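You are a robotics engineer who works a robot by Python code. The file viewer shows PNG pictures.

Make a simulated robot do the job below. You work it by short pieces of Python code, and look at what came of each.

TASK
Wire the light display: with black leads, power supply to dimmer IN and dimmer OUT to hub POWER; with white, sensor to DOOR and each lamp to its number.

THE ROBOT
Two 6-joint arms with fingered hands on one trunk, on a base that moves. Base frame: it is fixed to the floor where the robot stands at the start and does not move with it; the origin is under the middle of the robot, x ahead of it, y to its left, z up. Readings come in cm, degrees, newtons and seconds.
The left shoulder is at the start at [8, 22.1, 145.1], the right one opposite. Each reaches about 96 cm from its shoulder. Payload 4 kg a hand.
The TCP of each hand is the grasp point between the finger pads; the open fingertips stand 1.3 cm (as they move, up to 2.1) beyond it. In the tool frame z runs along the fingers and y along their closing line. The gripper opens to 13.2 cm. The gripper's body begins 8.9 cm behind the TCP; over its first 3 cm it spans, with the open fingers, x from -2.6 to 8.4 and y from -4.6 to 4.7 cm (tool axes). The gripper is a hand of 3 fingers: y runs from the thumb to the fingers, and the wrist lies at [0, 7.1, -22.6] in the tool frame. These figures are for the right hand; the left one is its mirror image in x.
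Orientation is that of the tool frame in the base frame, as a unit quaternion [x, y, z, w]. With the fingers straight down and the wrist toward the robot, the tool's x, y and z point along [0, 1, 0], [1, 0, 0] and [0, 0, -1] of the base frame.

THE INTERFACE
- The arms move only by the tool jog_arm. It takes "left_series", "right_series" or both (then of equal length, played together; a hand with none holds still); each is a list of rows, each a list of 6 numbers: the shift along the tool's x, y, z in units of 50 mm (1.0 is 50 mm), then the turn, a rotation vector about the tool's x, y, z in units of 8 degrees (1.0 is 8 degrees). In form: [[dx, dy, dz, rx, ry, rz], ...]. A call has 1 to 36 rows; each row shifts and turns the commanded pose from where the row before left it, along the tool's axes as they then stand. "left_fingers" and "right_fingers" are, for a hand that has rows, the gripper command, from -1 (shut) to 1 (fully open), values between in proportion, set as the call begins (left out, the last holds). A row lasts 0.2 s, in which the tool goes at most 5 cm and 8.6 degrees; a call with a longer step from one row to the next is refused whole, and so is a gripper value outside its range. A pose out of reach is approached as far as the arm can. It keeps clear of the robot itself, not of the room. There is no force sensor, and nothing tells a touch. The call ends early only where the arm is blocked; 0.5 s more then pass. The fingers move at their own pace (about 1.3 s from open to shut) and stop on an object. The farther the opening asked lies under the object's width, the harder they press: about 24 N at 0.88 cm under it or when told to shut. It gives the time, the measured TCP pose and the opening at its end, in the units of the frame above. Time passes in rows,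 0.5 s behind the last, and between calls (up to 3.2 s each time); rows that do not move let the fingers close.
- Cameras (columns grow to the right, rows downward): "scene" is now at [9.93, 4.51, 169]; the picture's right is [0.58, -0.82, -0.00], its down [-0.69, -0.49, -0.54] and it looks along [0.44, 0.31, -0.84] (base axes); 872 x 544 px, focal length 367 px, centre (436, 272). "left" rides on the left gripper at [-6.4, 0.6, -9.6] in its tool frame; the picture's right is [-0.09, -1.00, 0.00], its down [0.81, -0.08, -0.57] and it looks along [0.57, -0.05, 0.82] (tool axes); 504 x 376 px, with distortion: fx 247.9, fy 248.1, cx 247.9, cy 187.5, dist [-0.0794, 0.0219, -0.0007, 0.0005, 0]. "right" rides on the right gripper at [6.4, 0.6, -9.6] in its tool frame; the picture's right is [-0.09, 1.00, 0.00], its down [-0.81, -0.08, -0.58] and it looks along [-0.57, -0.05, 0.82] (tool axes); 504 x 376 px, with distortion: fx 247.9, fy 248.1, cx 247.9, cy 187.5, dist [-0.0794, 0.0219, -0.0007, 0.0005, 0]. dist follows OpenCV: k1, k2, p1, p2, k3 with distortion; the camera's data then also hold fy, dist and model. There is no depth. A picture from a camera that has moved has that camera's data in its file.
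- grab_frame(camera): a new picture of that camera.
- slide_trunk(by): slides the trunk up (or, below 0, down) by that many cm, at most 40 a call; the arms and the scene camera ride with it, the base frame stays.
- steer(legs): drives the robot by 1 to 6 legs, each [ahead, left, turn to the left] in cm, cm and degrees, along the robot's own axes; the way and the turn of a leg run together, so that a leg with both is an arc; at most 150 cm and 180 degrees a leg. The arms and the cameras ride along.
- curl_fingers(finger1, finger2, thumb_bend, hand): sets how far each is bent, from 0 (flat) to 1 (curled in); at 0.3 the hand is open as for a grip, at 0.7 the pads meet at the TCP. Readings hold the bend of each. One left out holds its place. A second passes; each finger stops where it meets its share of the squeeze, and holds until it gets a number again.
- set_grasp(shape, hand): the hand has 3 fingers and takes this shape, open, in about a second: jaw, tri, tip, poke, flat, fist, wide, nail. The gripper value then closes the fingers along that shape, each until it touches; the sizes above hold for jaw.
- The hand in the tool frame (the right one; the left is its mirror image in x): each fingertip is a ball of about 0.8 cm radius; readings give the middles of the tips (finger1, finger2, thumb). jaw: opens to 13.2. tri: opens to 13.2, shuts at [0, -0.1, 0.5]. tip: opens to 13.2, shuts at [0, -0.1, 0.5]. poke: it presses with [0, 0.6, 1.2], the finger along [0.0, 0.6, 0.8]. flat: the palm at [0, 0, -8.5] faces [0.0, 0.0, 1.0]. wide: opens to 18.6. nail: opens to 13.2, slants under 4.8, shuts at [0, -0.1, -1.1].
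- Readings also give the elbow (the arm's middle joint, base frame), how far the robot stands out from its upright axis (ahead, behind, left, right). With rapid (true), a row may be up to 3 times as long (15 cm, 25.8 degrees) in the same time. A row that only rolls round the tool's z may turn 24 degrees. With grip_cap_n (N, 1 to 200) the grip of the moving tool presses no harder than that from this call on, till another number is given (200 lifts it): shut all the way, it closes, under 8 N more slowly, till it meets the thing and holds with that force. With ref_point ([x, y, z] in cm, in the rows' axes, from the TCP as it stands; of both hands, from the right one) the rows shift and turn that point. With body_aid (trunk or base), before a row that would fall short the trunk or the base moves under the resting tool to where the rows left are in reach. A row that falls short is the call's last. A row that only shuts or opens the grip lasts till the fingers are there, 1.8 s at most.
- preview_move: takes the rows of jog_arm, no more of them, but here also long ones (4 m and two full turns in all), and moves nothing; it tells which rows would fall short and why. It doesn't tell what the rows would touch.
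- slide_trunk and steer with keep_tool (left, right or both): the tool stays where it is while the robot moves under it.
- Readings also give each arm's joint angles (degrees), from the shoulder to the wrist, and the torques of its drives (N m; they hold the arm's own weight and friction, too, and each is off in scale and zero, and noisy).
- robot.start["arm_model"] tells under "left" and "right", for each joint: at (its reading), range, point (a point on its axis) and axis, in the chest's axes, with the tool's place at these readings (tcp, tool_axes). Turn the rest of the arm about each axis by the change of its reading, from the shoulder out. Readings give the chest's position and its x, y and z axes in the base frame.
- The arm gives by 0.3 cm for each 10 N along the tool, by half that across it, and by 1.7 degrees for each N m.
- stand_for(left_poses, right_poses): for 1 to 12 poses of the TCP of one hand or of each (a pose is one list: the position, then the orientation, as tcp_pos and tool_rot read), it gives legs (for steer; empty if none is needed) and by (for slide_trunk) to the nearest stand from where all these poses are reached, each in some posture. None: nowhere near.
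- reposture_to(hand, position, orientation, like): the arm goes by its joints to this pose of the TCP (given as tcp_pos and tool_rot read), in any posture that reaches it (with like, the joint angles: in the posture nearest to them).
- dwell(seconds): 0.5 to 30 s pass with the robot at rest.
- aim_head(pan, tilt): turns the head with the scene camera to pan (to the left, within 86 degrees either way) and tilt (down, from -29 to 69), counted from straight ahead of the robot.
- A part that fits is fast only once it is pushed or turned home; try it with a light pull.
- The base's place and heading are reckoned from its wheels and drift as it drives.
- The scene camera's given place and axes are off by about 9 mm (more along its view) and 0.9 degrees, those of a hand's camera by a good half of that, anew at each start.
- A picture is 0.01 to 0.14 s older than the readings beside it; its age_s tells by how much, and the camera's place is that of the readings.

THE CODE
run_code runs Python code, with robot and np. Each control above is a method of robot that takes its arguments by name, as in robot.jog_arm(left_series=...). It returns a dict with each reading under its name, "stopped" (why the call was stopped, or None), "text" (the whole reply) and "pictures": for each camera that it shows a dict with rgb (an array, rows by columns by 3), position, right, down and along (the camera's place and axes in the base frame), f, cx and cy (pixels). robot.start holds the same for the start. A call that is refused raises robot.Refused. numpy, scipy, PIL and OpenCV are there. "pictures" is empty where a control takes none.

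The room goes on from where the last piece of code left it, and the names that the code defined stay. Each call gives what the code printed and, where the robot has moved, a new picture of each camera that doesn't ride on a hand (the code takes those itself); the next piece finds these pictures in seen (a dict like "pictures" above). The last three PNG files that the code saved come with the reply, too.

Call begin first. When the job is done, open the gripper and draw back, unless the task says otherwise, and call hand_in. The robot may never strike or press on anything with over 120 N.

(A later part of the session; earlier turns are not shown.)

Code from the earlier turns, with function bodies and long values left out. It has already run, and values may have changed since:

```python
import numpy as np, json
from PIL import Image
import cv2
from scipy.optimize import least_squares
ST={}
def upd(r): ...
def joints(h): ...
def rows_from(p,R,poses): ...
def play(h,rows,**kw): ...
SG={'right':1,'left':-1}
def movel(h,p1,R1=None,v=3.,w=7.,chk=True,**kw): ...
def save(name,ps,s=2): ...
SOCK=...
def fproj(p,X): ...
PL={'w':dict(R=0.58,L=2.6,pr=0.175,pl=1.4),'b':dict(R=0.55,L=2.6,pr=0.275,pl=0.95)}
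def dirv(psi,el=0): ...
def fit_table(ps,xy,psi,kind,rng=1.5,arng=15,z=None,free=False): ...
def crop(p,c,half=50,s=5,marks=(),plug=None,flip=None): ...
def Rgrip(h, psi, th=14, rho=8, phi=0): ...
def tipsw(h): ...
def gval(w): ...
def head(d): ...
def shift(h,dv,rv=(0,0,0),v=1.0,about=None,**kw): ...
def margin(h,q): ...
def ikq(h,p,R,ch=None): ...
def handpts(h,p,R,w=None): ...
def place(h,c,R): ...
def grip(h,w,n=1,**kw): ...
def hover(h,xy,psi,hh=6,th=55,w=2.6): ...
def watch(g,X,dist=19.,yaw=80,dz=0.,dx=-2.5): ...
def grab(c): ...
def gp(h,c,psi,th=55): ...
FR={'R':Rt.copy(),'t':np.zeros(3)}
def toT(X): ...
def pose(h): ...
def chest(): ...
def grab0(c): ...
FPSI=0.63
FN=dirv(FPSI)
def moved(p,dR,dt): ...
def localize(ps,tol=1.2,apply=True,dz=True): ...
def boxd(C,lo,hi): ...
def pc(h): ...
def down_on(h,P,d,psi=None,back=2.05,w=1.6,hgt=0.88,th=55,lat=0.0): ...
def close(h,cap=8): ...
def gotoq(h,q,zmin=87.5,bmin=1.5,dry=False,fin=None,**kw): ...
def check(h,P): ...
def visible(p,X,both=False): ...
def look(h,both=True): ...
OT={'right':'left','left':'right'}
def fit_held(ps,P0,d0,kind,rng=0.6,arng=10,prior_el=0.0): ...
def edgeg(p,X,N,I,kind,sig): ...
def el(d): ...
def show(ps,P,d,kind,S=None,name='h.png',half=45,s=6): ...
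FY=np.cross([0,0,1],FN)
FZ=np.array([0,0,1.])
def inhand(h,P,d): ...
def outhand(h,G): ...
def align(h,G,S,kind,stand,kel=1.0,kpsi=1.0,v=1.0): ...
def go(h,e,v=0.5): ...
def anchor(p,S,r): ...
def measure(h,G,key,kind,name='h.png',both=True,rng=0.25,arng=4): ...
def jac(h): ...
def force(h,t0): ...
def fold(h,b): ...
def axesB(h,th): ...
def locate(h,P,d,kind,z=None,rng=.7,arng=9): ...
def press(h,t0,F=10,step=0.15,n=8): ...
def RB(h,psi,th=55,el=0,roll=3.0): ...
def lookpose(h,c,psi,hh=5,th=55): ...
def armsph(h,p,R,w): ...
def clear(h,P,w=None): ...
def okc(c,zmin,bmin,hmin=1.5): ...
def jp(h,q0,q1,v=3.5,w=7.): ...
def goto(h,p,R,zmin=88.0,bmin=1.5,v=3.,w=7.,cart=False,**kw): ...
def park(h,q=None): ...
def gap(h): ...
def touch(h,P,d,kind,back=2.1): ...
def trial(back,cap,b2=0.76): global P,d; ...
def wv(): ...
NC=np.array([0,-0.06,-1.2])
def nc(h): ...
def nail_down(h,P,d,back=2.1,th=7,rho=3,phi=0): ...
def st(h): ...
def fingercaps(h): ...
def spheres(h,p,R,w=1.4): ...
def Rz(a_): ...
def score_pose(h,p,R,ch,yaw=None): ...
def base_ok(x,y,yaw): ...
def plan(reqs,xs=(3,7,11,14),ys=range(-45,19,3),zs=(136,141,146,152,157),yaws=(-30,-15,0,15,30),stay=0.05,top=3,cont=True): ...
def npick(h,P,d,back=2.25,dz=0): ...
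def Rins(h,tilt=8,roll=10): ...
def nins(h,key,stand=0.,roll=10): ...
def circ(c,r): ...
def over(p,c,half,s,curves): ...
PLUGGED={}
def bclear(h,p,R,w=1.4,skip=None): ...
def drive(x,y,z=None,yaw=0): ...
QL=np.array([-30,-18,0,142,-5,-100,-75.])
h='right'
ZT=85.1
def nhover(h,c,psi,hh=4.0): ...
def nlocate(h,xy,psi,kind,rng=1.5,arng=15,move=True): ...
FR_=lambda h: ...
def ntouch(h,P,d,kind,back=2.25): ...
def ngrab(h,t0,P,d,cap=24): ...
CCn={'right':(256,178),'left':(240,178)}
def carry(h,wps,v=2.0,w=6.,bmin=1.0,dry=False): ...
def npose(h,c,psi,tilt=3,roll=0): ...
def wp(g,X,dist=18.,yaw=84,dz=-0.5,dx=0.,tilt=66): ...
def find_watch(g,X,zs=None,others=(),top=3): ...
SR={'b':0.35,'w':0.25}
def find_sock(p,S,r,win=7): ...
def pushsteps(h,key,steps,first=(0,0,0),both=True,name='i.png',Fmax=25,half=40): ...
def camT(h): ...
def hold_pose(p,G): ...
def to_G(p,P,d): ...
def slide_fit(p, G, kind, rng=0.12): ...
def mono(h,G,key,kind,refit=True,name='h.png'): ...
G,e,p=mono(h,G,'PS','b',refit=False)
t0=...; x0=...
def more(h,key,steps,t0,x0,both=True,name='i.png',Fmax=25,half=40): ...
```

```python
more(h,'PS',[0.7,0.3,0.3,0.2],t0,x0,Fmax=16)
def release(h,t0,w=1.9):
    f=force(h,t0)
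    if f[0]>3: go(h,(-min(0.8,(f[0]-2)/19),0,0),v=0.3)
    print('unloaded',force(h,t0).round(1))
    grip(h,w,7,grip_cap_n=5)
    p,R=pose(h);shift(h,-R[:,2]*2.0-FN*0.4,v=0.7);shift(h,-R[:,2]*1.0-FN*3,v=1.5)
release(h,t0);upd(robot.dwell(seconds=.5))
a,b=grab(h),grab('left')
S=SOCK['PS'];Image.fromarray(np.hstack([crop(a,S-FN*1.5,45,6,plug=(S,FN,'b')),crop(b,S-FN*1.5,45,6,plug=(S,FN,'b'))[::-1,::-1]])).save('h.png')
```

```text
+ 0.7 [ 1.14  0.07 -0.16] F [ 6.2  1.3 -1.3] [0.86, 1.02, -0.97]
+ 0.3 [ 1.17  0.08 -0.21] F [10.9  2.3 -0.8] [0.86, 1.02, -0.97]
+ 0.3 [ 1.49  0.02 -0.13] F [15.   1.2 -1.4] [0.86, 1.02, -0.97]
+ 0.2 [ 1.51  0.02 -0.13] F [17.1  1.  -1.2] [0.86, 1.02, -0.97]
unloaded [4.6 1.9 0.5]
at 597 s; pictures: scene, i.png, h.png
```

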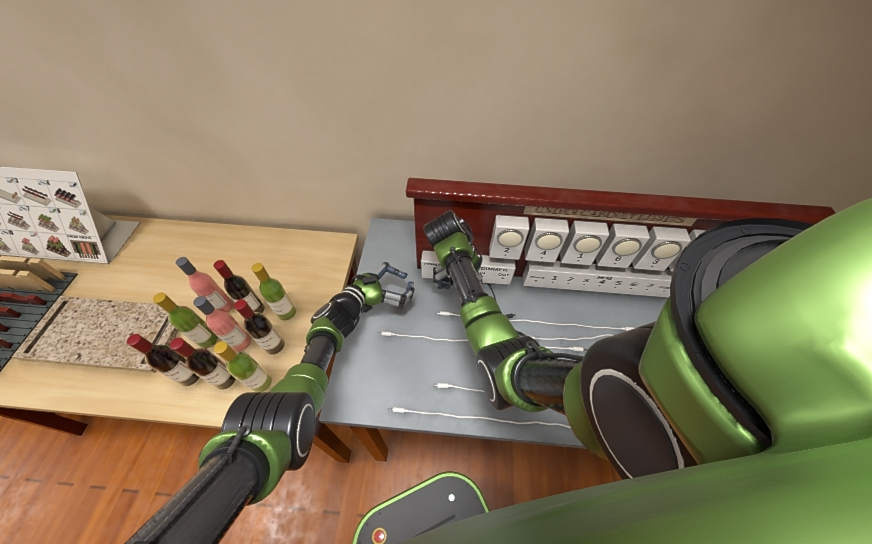

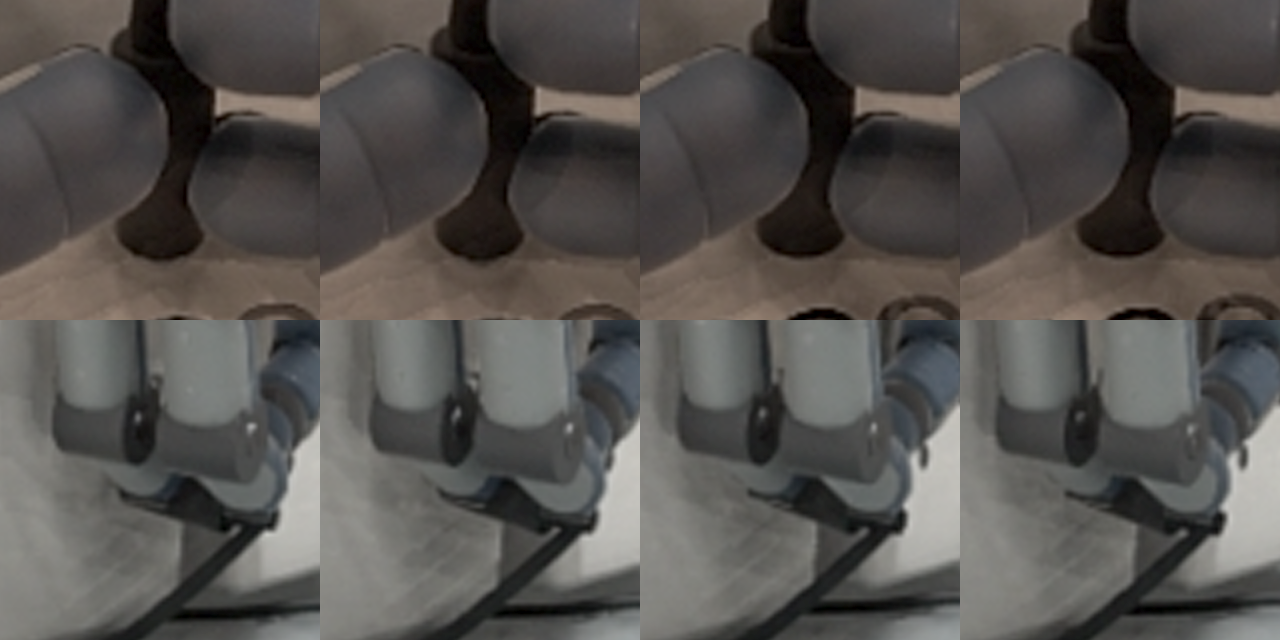

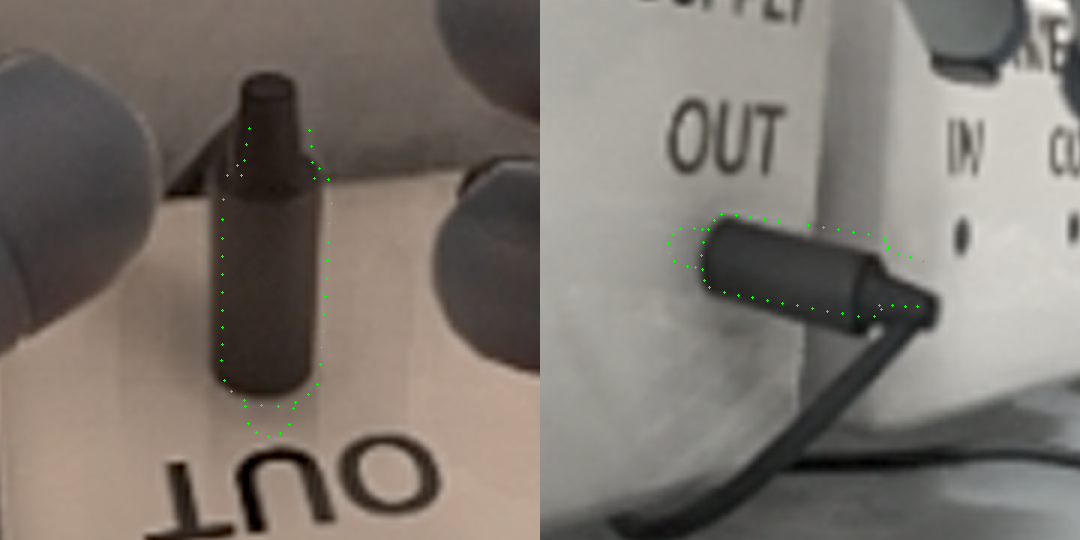

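```python
PLUGGED['PS']=1
shift(h,(-5,0,4),v=3);park('right')
print(joints('left'))
ql=joints('left');P_=jp('left',ql,np.array([-28,10,0,75,60,-45,60.]));print(clear('left',P_),P_[-1][0])
P2=jp('left',np.array([-28,10,0,75,60,-45,60.]),QL);print(clear('left',P2))
```

```text
[-23.5  31.8   0.   27.5 124.  -30.4 126.8]
[88.2  6.2 25.1 47.9 12.9] [66.795 33.014 94.484]
[92.9 13.2 24.3 43.9  9.3]
at 600 s; pictures: scene
```

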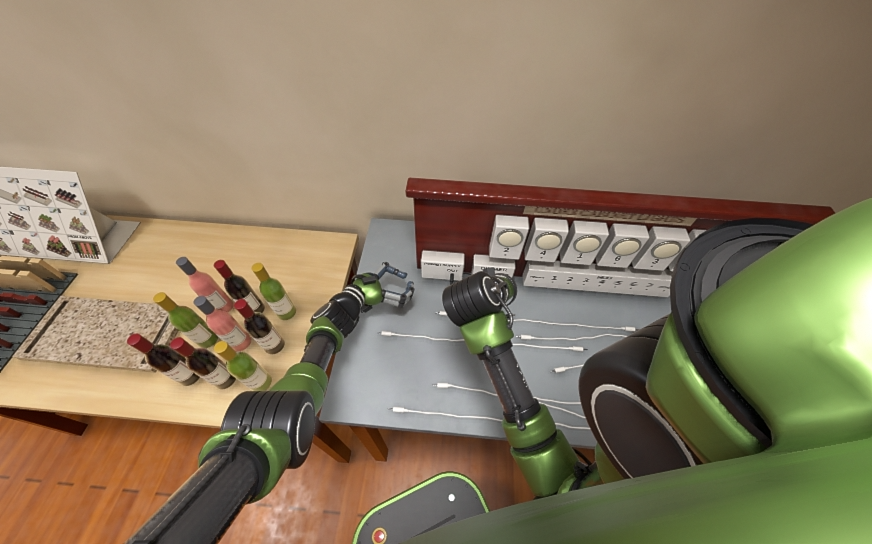

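```python
play('left',rows_from(*P_[0],P_[1:]+P2[1:]));print(joints('left'))
Pb=np.array([70.6,-1,85.6]);db=dirv(-75)
stn=plan([npick('left',Pb,db),npick('left',Pb,db,dz=6),nins('left','DIN',8),nins('left','DIN')])
drive(stn[0],stn[1],stn[2],stn[3]);upd(robot.aim_head(pan=-stn[3],tilt=55))
park('left')
a,b=grab('left'),grab('right');localize([a,b])
save('h.png',[a['rgb'][::-1,::-1],b['rgb'][::-1,::-1]],1.5)
```

```text
[ -30.3  -17.8    0.   141.9   -5.1 -100.2  -74.6]
[ 18.1  14.    3.  152.    0. ] [[-30, 19, 60, -30, -51, -124], [-30, 16, 74, -26, -61, -130], [-24, 18, 69, -31, -91, -66], [-20, 34, 44, -31, -82, -64]]
[ 17.4  11.    3.  146.    0. ] [[-28, 21, 67, -26, -59, -131], [-28, 21, 78, -24, -68, -136], [-22, 22, 73, -31, -98, -71], [-19, 37, 49, -31, -88, -69]]
[ 16.5  11.    0.  152.    0. ] [[-25, 21, 57, -28, -48, -129], [-25, 19, 71, -24, -58, -135], [-19, 21, 65, -31, -88, -69], [-16, 40, 34, -32, -76, -64]]
chest [ 13.7   3.4 151.8] -0.2
localize [ 0.27   0.38  -0.001  0.568] n [1, 12] rms 0.16
at 621 s; pictures: scene, h.png
```

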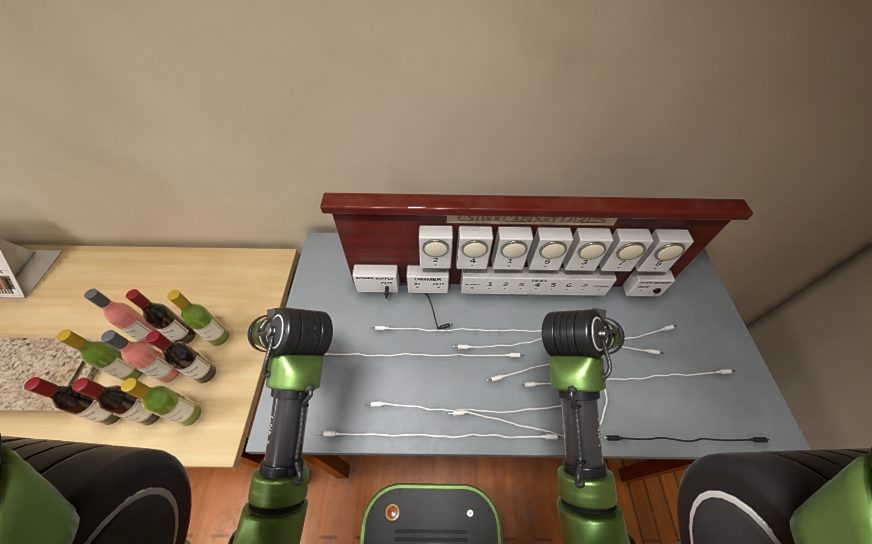

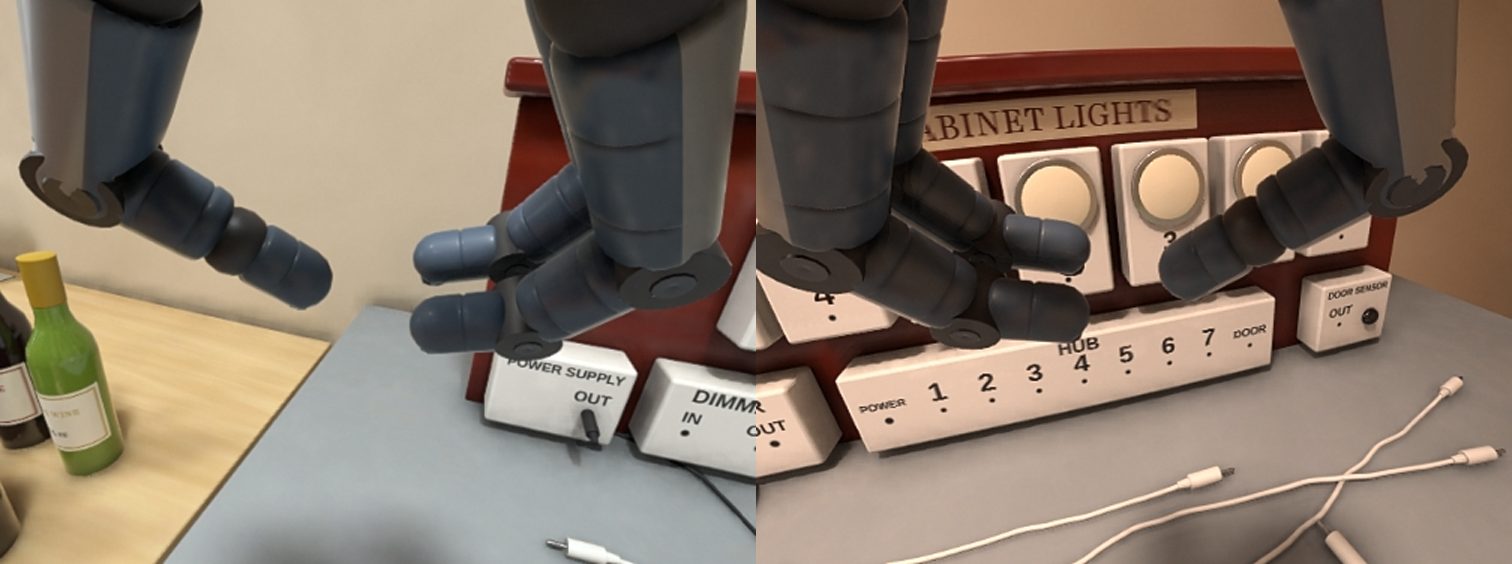

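```python
h='left'
P,d,p2=nlocate(h,(70.3,0.3),-72,'b',rng=2.0,arng=24)
save('h.png',[p2['rgb'],cv2.resize(crop(p2,P-d,47,4,plug=(P,d,'b')),(376,376))],1.4)
```

```text
plug [70.41 -0.75 85.65] psi -71.0 fit 29 clear (3.38, 2) margin 17
at 625 s; pictures: scene, h.png
```

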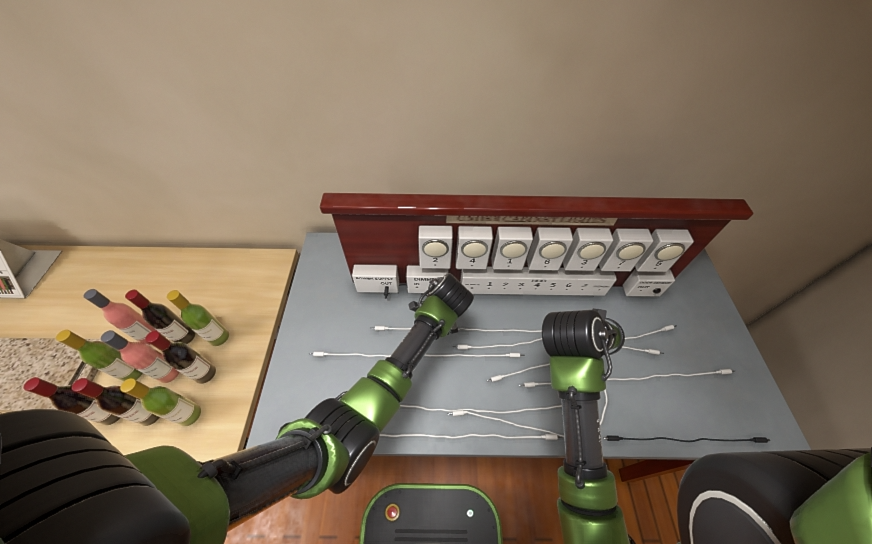

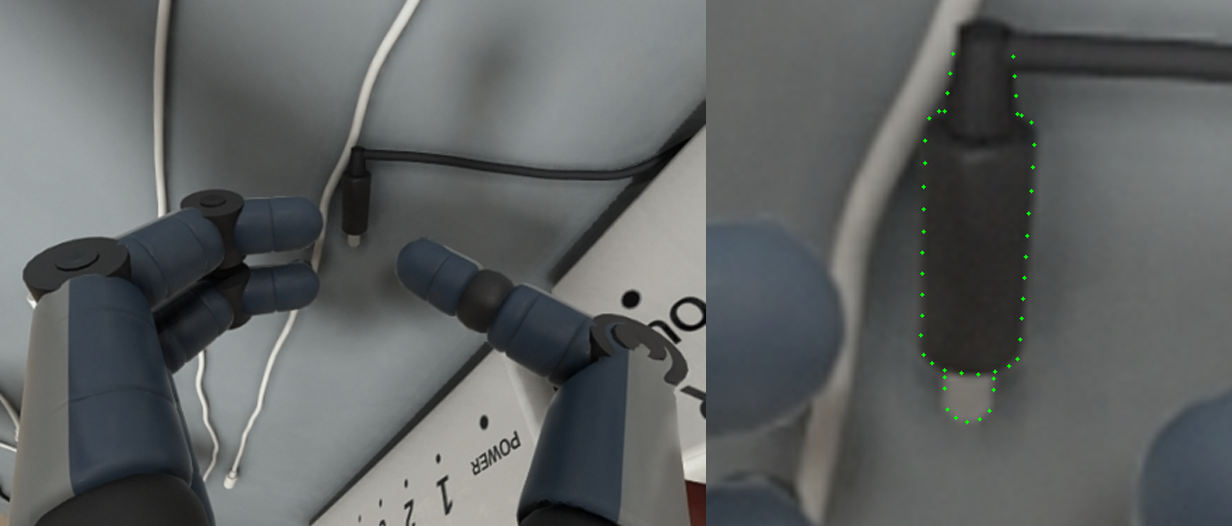

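```python
_,pp,R=npick(h,P,d,back=1.9);n_=np.cross([0,0,1],d)
print(bclear(h,pp+n_*2.8+[0,0,.5],R,2.1))
movel(h,pp+[0,0,1.6],R,v=1.5);shift(h,(0,0,-1.05),v=0.5);print(tipsw(h)[:,2])
shift(h,n_*2.7,v=0.4);shift(h,-n_*0.5+[0,0,3.3],v=1);upd(robot.dwell(seconds=.5))
c=P-1.3*d+n_*2.2
P,d,p2=nlocate(h,c[:2],head(d),'b',rng=1.2,arng=24,move=False)
save('h.png',[p2['rgb'],cv2.resize(crop(p2,P-d,47,4,plug=(P,d,'b')),(376,376))],1.4)
```

```text
(0.61, 2)
[86.573 86.774 86.612]
plug [71.62 -0.52 85.65] psi -65.8 fit 30 clear (2.54, 2) margin 18
at 631 s; pictures: scene, h.png
```

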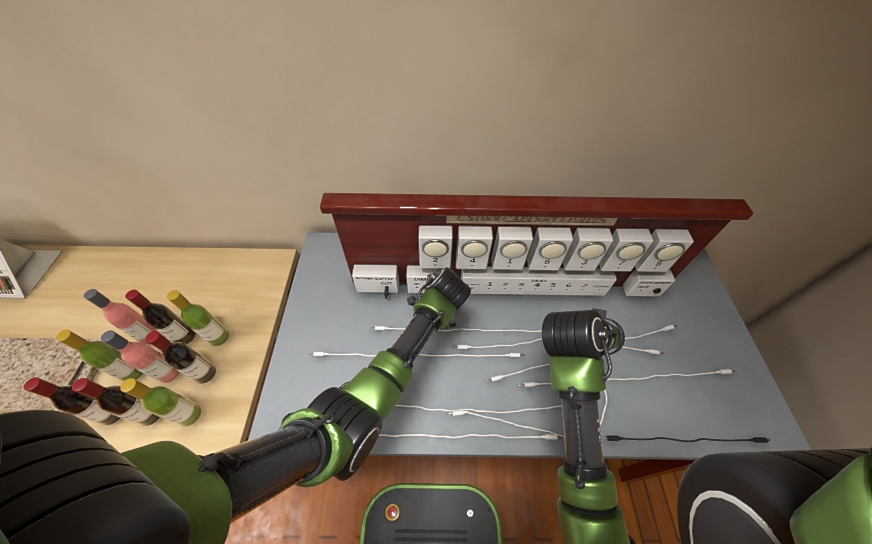

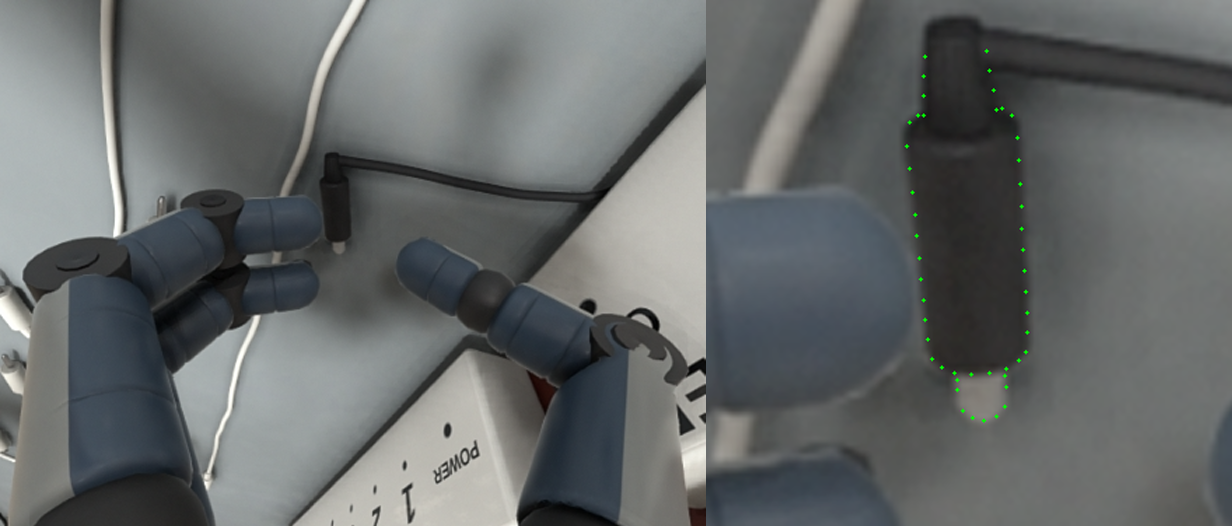

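```python
grip(h,1.6,5)
_,pp,R=npick(h,P,d,back=2.0);n_=np.cross([0,0,1],d)
print(bclear(h,pp+n_*2.1+[0,0,.5],R,1.6))
movel(h,pp+[0,0,1.6],R,v=1.5);shift(h,(0,0,-1.2),v=0.5);print(tipsw(h)[:,2])
shift(h,n_*2.1,v=0.3);upd(robot.dwell(seconds=1.5));pa=grab(h);shift(h,-n_*0.4,v=0.2);shift(h,-n_*0.2+[0,0,3.3],v=1);upd(robot.dwell(seconds=.5))
c=P-1.3*d+n_*1.5
P,d,p2=nlocate(h,c[:2],head(d),'b',rng=1.2,arng=24,move=False)
save('h.png',[pa['rgb'],p2['rgb']],1.4)
```

```text
(0.68, 2)
[86.406 86.53  86.253]
plug [71.91 -0.6  85.65] psi -59.4 fit 19 clear (2.78, 2) margin 17
at 641 s; pictures: scene, h.png
```

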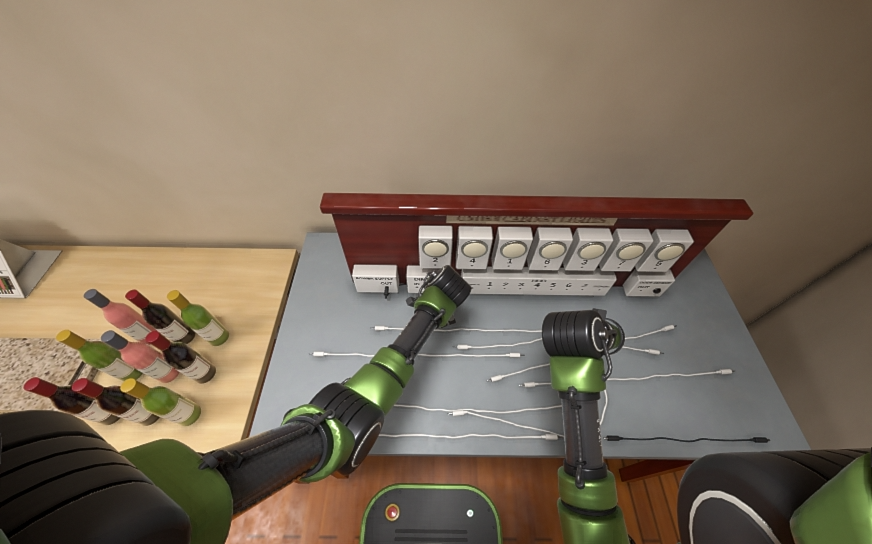

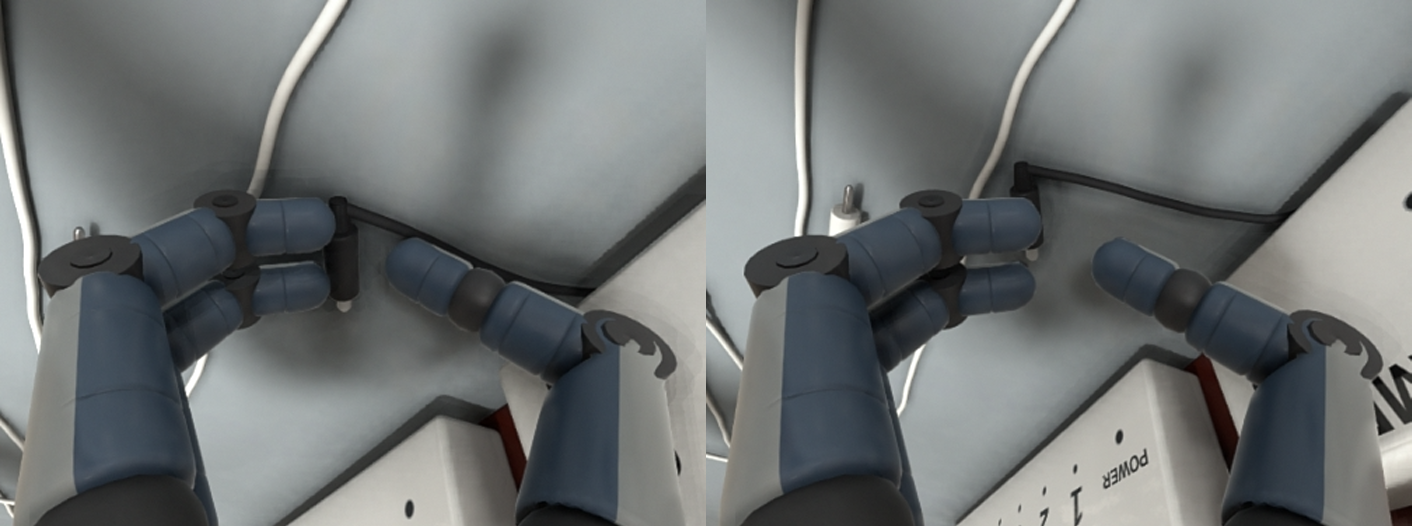

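```python
grip(h,2.0,5)
movel(h,*nhover(h,(P-1.3*d)[:2],-64));upd(robot.dwell(seconds=.5))
P,d,p2=nlocate(h,(P-1.3*d)[:2],head(d),'b',rng=1.0,arng=12,move=False)
_,pp,R=npick(h,P,d,back=2.3);n_=np.cross([0,0,1],d)
movel(h,pp+[0,0,1.6],R,v=1.5);shift(h,(0,0,-1.15),v=0.5)
shift(h,n_*1.7,(0,0,-4),v=0.3,about=nc(h));t0=np.array(ST[h+'_joint torques']);print(bclear(h,*pose(h),2.0))
shift(h,(0,0,-0.25));f=press(h,t0,4,0.12);print(f,tipsw(h)[:,2])
p3=grab(h);zp=tipsw(h)[:2,2].min()-0.35
P,d,sc_=fit_table([p3],(nc(h)+d*1.0)[:2],head(d)-4,'b',rng=.8,arng=12,z=zp);v=P-nc(h);print('back %.2f lat %.2f psi %.1f'%(v@d,v@np.cross([0,0,1],d),head(d)),head(pose(h)[1]@FR_(h)),sc_)
Image.fromarray(crop(p3,CCn[h],80,4,plug=(P,d,'b'))).save('h.png')
```

```text
plug [71.89 -0.55 85.65] psi -59.3 fit 31 clear (2.81, 2) margin 17
(1.45, 2)
[-0.477 -1.981 -4.027] [86.325 86.38  86.219]
back 2.12 lat -0.90 psi -58.0 -65.89653316334649 22.301462173461914
at 650 s; pictures: scene, h.png
```

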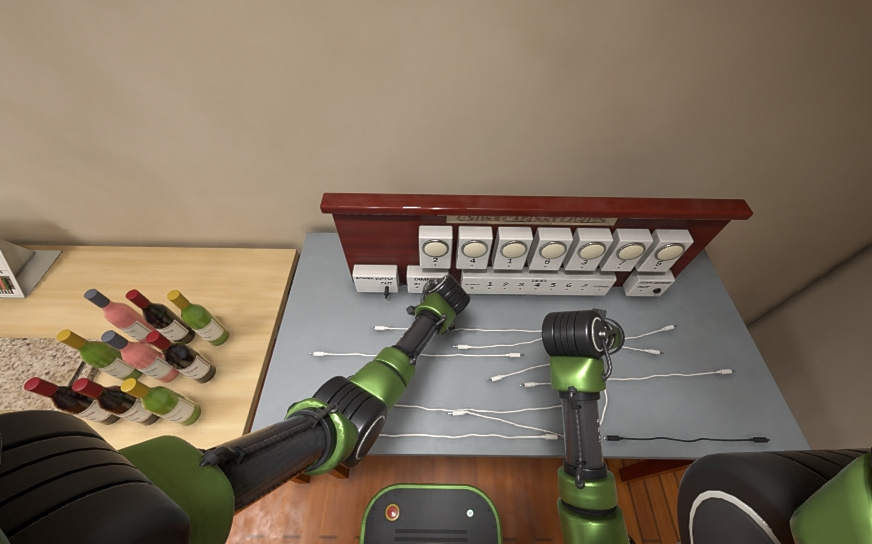

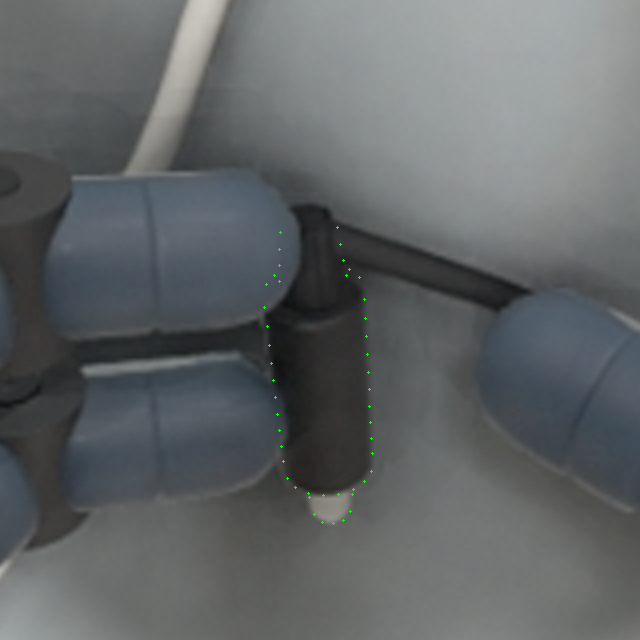

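```python
f=press(h,t0,8,0.1,3);print(f,tipsw(h)[:,2])
G=ngrab(h,t0,P,d)
shift(h,(0,0,1.0),v=0.5);upd(robot.dwell(seconds=.5));st(h)
p5=grab(h)
Image.fromarray(crop(p5,CCn[h],90,4)).save('h.png')
```

```text
[ 1.259 -2.992 -8.954] [86.09  86.283 86.13 ]
tips [[1.52, -1.23], [1.52, -1.26], [-1.44, -1.38]] dy 2.96 2.96 z [86.19 86.33 86.3 ]
tips [[0.97, -1.18], [0.63, -1.23], [-0.61, -1.24]] dy 1.58 1.24 z [86.85 87.   86.91]
tips [[0.5, -1.3], [0.4, -1.23], [-0.23, -1.41]] dy 0.73 0.63 z [87.92 87.95 88.06]
at 659 s; pictures: scene, h.png
```

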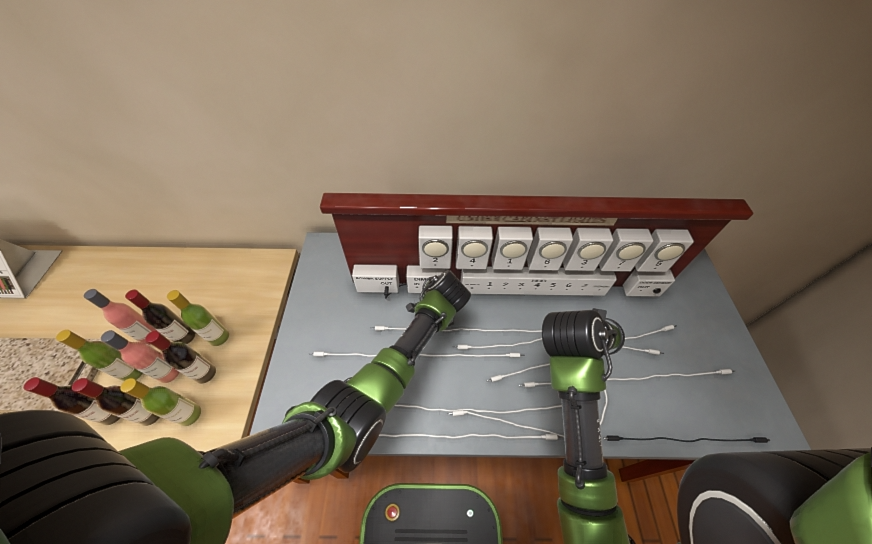

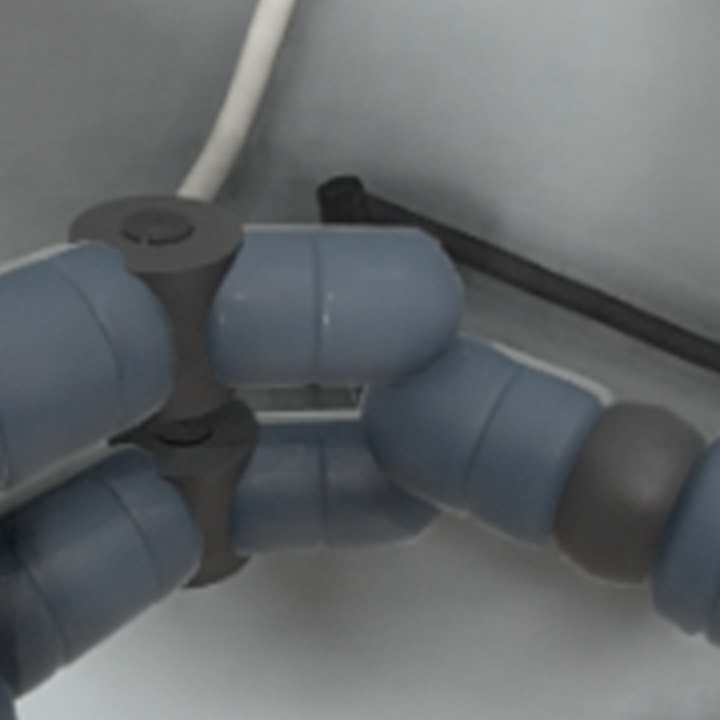

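```python
grip(h,2.4,6,grip_cap_n=5);shift(h,(0,0,3),v=1.5)
def sweep(h,xy,psi,dist,rho=12):
    R=Rgrip(h,psi,0,rho,0);n_=np.cross([0,0,1],dirv(psi))*SG[h]   # toward the finger side
    th=np.array(ST[h+'_fingertips'][2]);c=np.array([xy[0],xy[1],ZT+1.05])-n_*1.3
    goto(h,c+[0,0,2.5]-R@th,R,zmin=86.5);p=grab(h)
    shift(h,(0,0,-1.6));t0=np.array(ST[h+'_joint torques']);shift(h,(0,0,-0.5));f=press(h,t0,2,0.1);print(f.round(1),tipsw(h)[:,2].round(2))
    shift(h,n_*(dist+0.9),v=0.4);upd(robot.dwell(seconds=1));shift(h,-n_*0.4+[0,0,3.5],v=1.2);return p
pa=sweep(h,(69.0,6.5),-86,3.2)
P,d,p2=nlocate(h,(P-1.3*d)[:2],-60,'b',rng=1.6,arng=18)
save('h.png',[pa['rgb'],p2['rgb']],1.4)
```

```text
[-0.7 -1.  -2.5] [86.74 86.67 86.01]
plug [72.85  0.31 85.65] psi -47.2 fit 27 clear (2.96, 2) margin 17
at 677 s; pictures: scene, h.png
```

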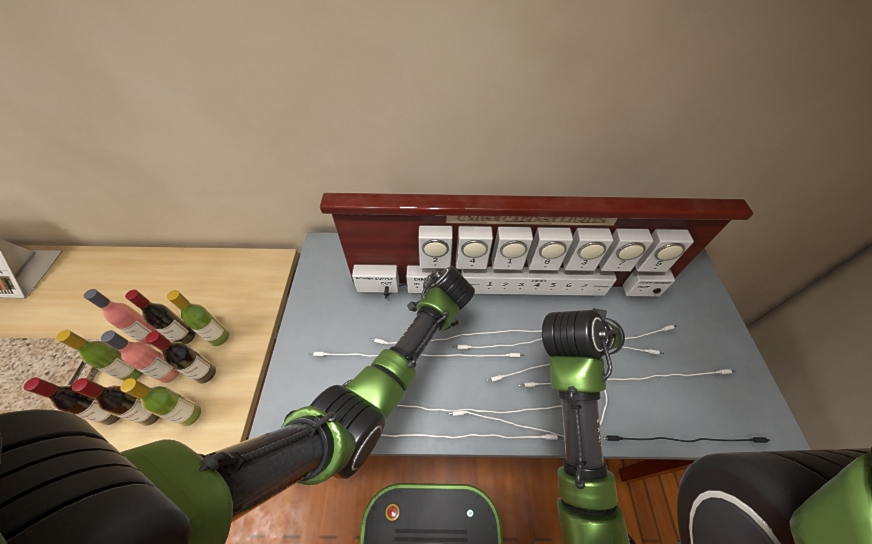

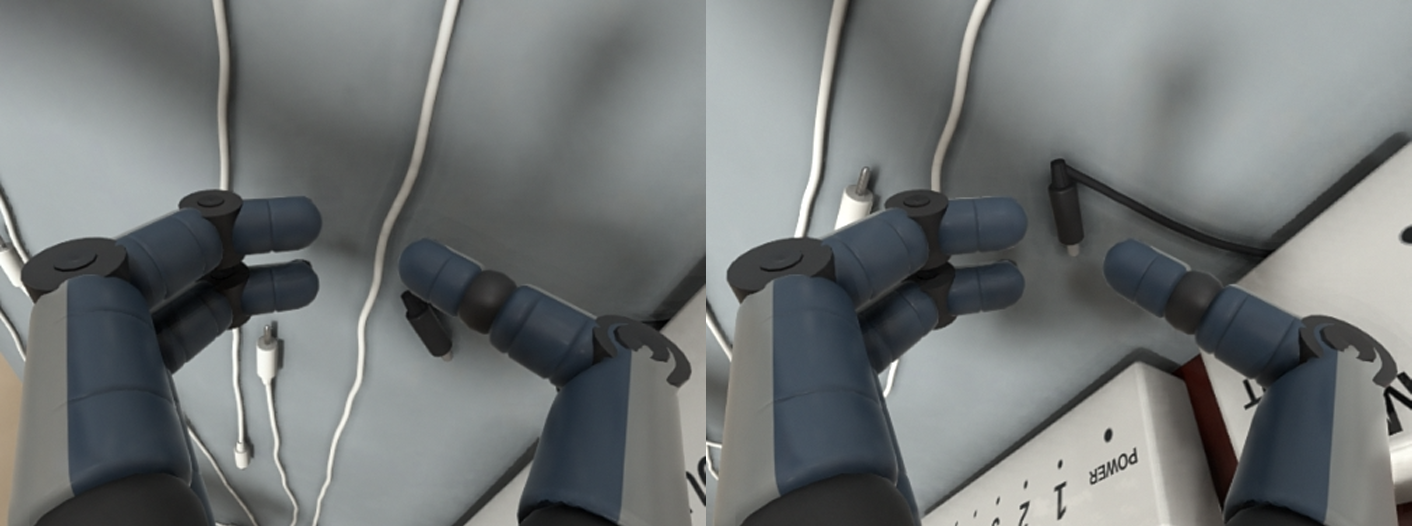

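```python
grip(h,3.0,5)
n_=np.cross([0,0,1],d);pa=sweep(h,(P-0.4*d+0.55*n_)[:2],-62,2.3,rho=8)
grip(h,2.1,5)
piv=P-3.5*d
P,d,p2=nlocate(h,(piv+2.2*dirv(-85))[:2],-85,'b',rng=1.6,arng=24)
save('h.png',[p2['rgb'],cv2.resize(crop(p2,P-d,47,4,plug=(P,d,'b')),(376,376))],1.4)
```

```text
[-0.  -1.6 -3.5] [86.55 86.54 86.09]
plug [69.83 -1.48 85.65] psi -92.1 fit 23 clear (2.89, 2) margin 19
at 692 s; pictures: scene, h.png
```

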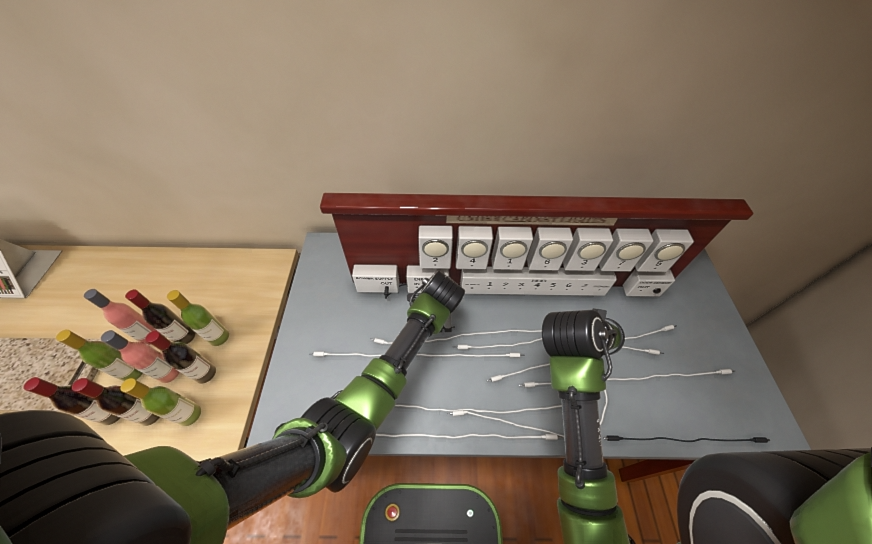

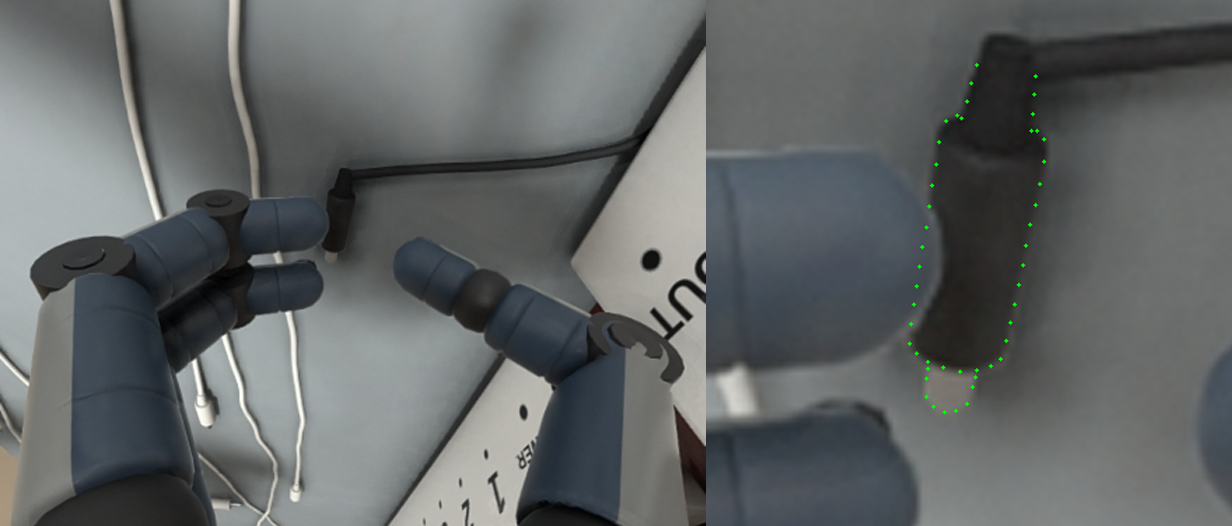

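```python
def npick(h,P,d,back=2.25,dz=0):
    R=Rgrip(h,head(d),4.5,2.5,3);c=P-back*d;c=np.array([c[0],c[1],ZT+1.05+dz]);return h,c-R@NC,R
def dys(h): t=np.array(ST[h+'_fingertips']);return t[0,1]-t[2,1],t[1,1]-t[2,1]
def ngrab(h,t0,P,d,cap=24):
    G=inhand(h,P,d)
    for c_ in(5,8,12):
        play(h,[[0]*6]*8,**{h+'_fingers':-1},grip_cap_n=c_);st(h)
        if max(dys(h))<2.62: break
    else: raise RuntimeError('fingers stalled')
    shift(h,(0,0,0.9),v=0.9)
    for c_ in(12,cap): play(h,[[0]*6]*6,**{h+'_fingers':-1},grip_cap_n=c_)
    shift(h,(0,0,0.8),v=0.8);upd(robot.dwell(seconds=.5));st(h)
    if max(dys(h))<1.65: raise RuntimeError('empty')
    return G
t0,p3,P,d=ntouch(h,P,d,'b')
G=ngrab(h,t0,P,d);print(G)
p5=look(h,False)[0];G,x=slide_fit(p5,G,'b',0.3);print(G,x)
Image.fromarray(np.hstack([crop(p3,CCn[h],60,4,plug=(P,d,'b')),crop(p5,CCn[h],60,4,plug=(*hold_pose(p5,G),'b'))])).save('h.png')
```

```text
touch F [-0.   0.7 -4.2] z [86.04 86.21 86.16] back 2.25 lat 0.01 dpsi -0.1 fit 25
tips [[0.97, -1.15], [1.02, -1.11], [-1.17, -1.37]] dy 2.14 2.19 z [85.93 86.1  86.16]
tips [[0.97, -1.15], [1.02, -1.11], [-1.17, -1.37]] dy 2.14 2.19 z [87.48 87.65 87.71]
(array([ 2.201, -0.211, -0.556]), array([ 0.995, -0.054,  0.082]))
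(array([ 2.174, -0.249, -0.537]), array([ 0.994, -0.076,  0.08 ])) [ 0.037 -0.035  0.073]
at 705 s; pictures: scene, h.png
```

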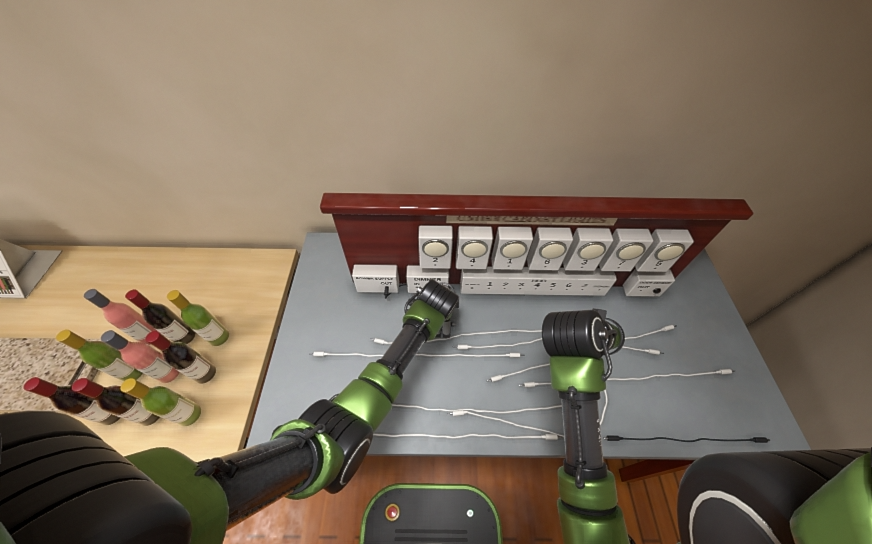

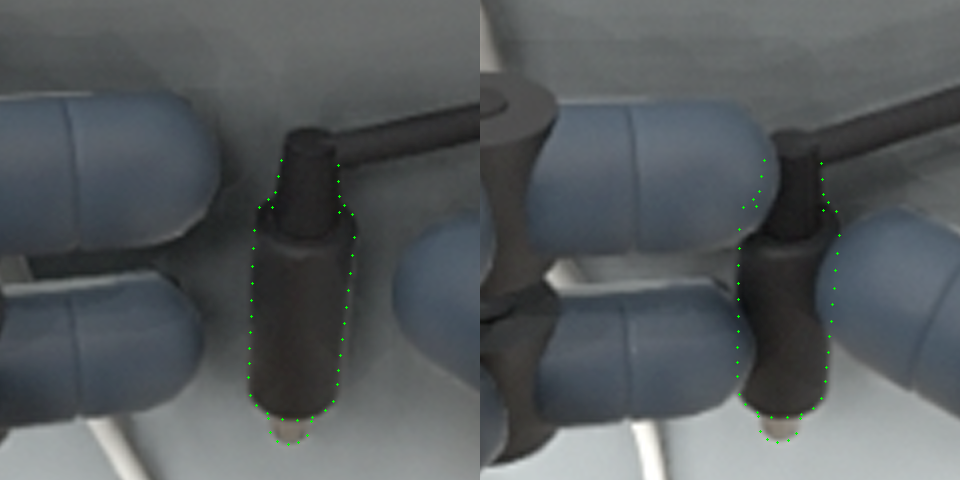

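```python
def find_watch(g,X,w=8.):
    ch=chest()[0];out=[];s=SG[g];w0=ST[g+'_width']
    for dist in(19,21,24):
        for dx in(2,0,-2,-5):
            for yaw in(95,85,75,65):
                for dz,tilt in((-0.8,56),(1.5,50),(4,44)):
                    w_=wp(g,X,dist,yaw,dz,dx,tilt);m,q=score_pose(*w_,ch)
                    off=abs(np.degrees(np.arctan2(dist,-dx+1.5))-yaw)
                    if m<4 or off>14 or q[6]>0 or q[5]>-22: continue
                    out.append((min(m,10)-0.4*dist+0.9*dx-1.2*dz-0.1*off,(dist,yaw,dz,dx,tilt),w_,m))
    out.sort(key=lambda o:-o[0])
    for o in out:
        c=clear(g,[o[2][1:]],w)
        if okc(c,87.3,1.2,1.5): print('watch',o[1],'m %.0f'%o[3],c);return o[2]
def stage(h,G,kind,name='h.png'):
    g=OT[h];w_=find_watch(g,nc(h))
    if w_ is None: print('no watcher');return G,None
    grip(g,8.0);goto(*w_);upd(robot.dwell(seconds=.5))
    ps=look(h);P,d=hold_pose(ps[0],G)
    P,d,sc_,ax=fit_held(ps,P,d,kind,rng=.35,arng=7);G=to_G(ps[0],P,d)
    print('G',G[0].round(2),'yaw %.1f pitch %.1f'%(np.degrees(np.arcsin(G[1][1])),np.degrees(np.arcsin(G[1][2]))),'fit %.0f ax %.2f'%(sc_,ax))
    show(ps,P,d,kind,name=name,half=42,s=5);return G,ps
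X0=np.array([66,8.6,92.5])
carry(h,[npose(h,(67,2,90.5),-85),npose(h,(58,6,91.5),-45),npose(h,(60,8.6,92.5),FPSI,8,10),npose(h,X0,FPSI,8,10)]);st(h)
G,ps=stage(h,G,'b')
```

```text
tips [[0.97, -1.15], [1.02, -1.11], [-1.17, -1.37]] dy 2.14 2.19 z [92.35 92.68 92.39]
watch (19, 75, 1.5, -5, 50) m 13 [ 90.4   8.7 -26.8   3.9   2.7]
G [ 2.18 -0.26 -0.56] yaw -4.5 pitch 5.1 fit 60 ax 0.03
at 715 s; pictures: scene, h.png
```

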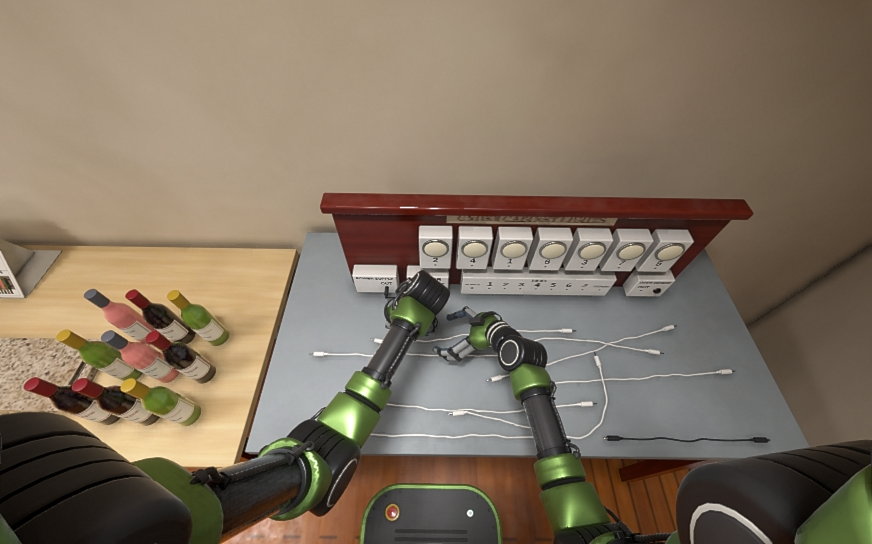

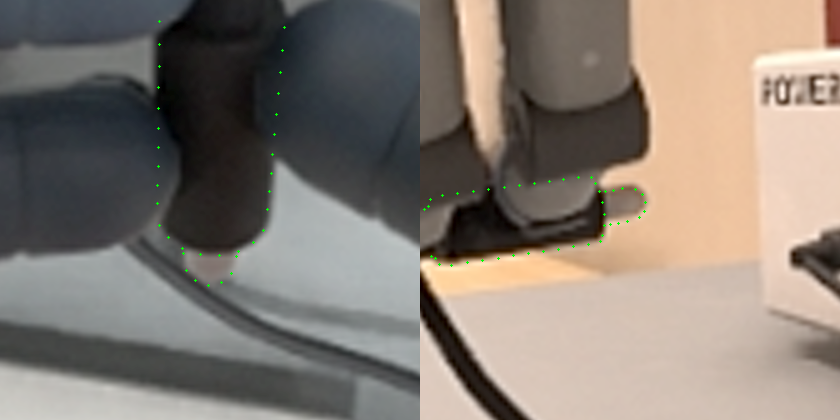

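```python
KIND={k:('b' if k in('PS','DIN','DOUT','POW') else 'w') for k in SOCK}
def camfix(p,key,verbose=True):
    ks=[];uv=[]
    for k,S in SOCK.items():
        if k in PLUGGED: continue
        v=S-p['position']
        if v@p['along']<0.6*np.linalg.norm(v) or np.linalg.norm(v)>32: continue
        u=fproj(p,S)[0]
        if not(12<u[0]<492 and 12<u[1]<364): continue
        if k!=key and not visible(p,S+0.55*np.array([FY,-FY,FZ,-FZ]),True).all(): continue
        u,q=find_sock(p,S,SR[KIND[k]],win=6)
        if q>0.35 or k==key: ks.append(k);uv.append(u)
    S=np.array([SOCK[k] for k in ks]);uv=np.array(uv);w=np.array([3. if k==key else 1. for k in ks])[:,None]
    def f(x): return np.r_[((fproj(dict(p,position=p['position']+x),S)-uv)*w).ravel()/0.35,x/0.2]
    s=least_squares(f,np.zeros(3),loss='soft_l1',f_scale=2.0)
    p2=dict(p,position=p['position']+s.x,caps=(p['caps'][0]+s.x,p['caps'][1]));p2['dt']=s.x;p2['ks']=ks;p2['rms']=np.sqrt(np.mean(((fproj(p2,S)-uv))**2));return p2
def mono(h,G,key,kind,refit=True,name='h.png',learn=0.0):
    p=look(h,False)[0];S=SOCK[key];x=0
    if refit: G,x=slide_fit(p,G,kind)
    p=camfix(p,key);P,d=hold_pose(p,G);tip=P+d*PL[kind]['pl'];e=S-tip;e=np.array([e@FN,e@FY,e[2]])
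    print(key,'gap,left,up',e.round(2),'psi %.1f el %.1f'%(head(d)-FPSI,el(d)),'dt',p['dt'].round(2),p['ks'],'rms %.2f'%p['rms'],'slide',np.round(x,2))
    FR['t']=FR['t']+learn*p['dt']
    if name: Image.fromarray(crop(p,P+d*0.3,40,5,plug=(P,d,kind),marks=[S])).save(name)
    return G,e,p
def ins_pose(h,G,key,kind,stand,tilt=7.,roll=10):
    R=Rgrip(h,FPSI,tilt,roll,0);d=R@G[1];R=Rz(FPSI-head(d))@R;d=R@G[1]
    return SOCK[key]-stand*FN-R@(G[0]+G[1]*PL[kind]['pl']),R
def approach(h,G,key,kind,tilt=7.,roll=10):
    pp,R=ins_pose(h,G,key,kind,-PL[kind]['pl'],tilt,roll);print('seated clearance',bclear(h,pp,R,0.5),'open',bclear(h,pp,R,1.8),'margin %.0f'%score_pose(h,pp,R,chest()[0])[0],'el %.1f'%el(R@G[1]))
    carry(h,[ins_pose(h,G,key,kind,3.5,tilt,roll)],bmin=0.3);upd(robot.dwell(seconds=.5))
    G,e,p=mono(h,G,key,kind,refit=False,learn=0.8,name=None)
    go(h,(e[0]-1.5,e[1],e[2]),v=0.8);upd(robot.dwell(seconds=.5))
    G,e,p=mono(h,G,key,kind,learn=0.5,name=None)
    go(h,(e[0]-0.7,e[1],e[2]),v=0.4);upd(robot.dwell(seconds=.5))
    return mono(h,G,key,kind,refit=False)
G,e,p=approach(h,G,'DIN','b')
```

```text
seated clearance (0.32, 4) open (0.36, 22) margin 23 el 1.0
DIN gap,left,up [ 3.42 -0.03 -0.28] psi 0.1 el 1.0 dt [-0.02 -0.05 -0.03] ['DIN'] rms 0.00 slide 0
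DIN gap,left,up [ 1.44 -0.05  0.13] psi 0.5 el 1.0 dt [-0.01  0.03 -0.01] ['DIN'] rms 0.00 slide [ 0.   -0.04  0.02]
DIN gap,left,up [ 0.71  0.01 -0.02] psi 0.5 el 0.9 dt [ 0.01 -0.02  0.01] ['DIN'] rms 0.00 slide 0
at 720 s; pictures: scene, h.png
```

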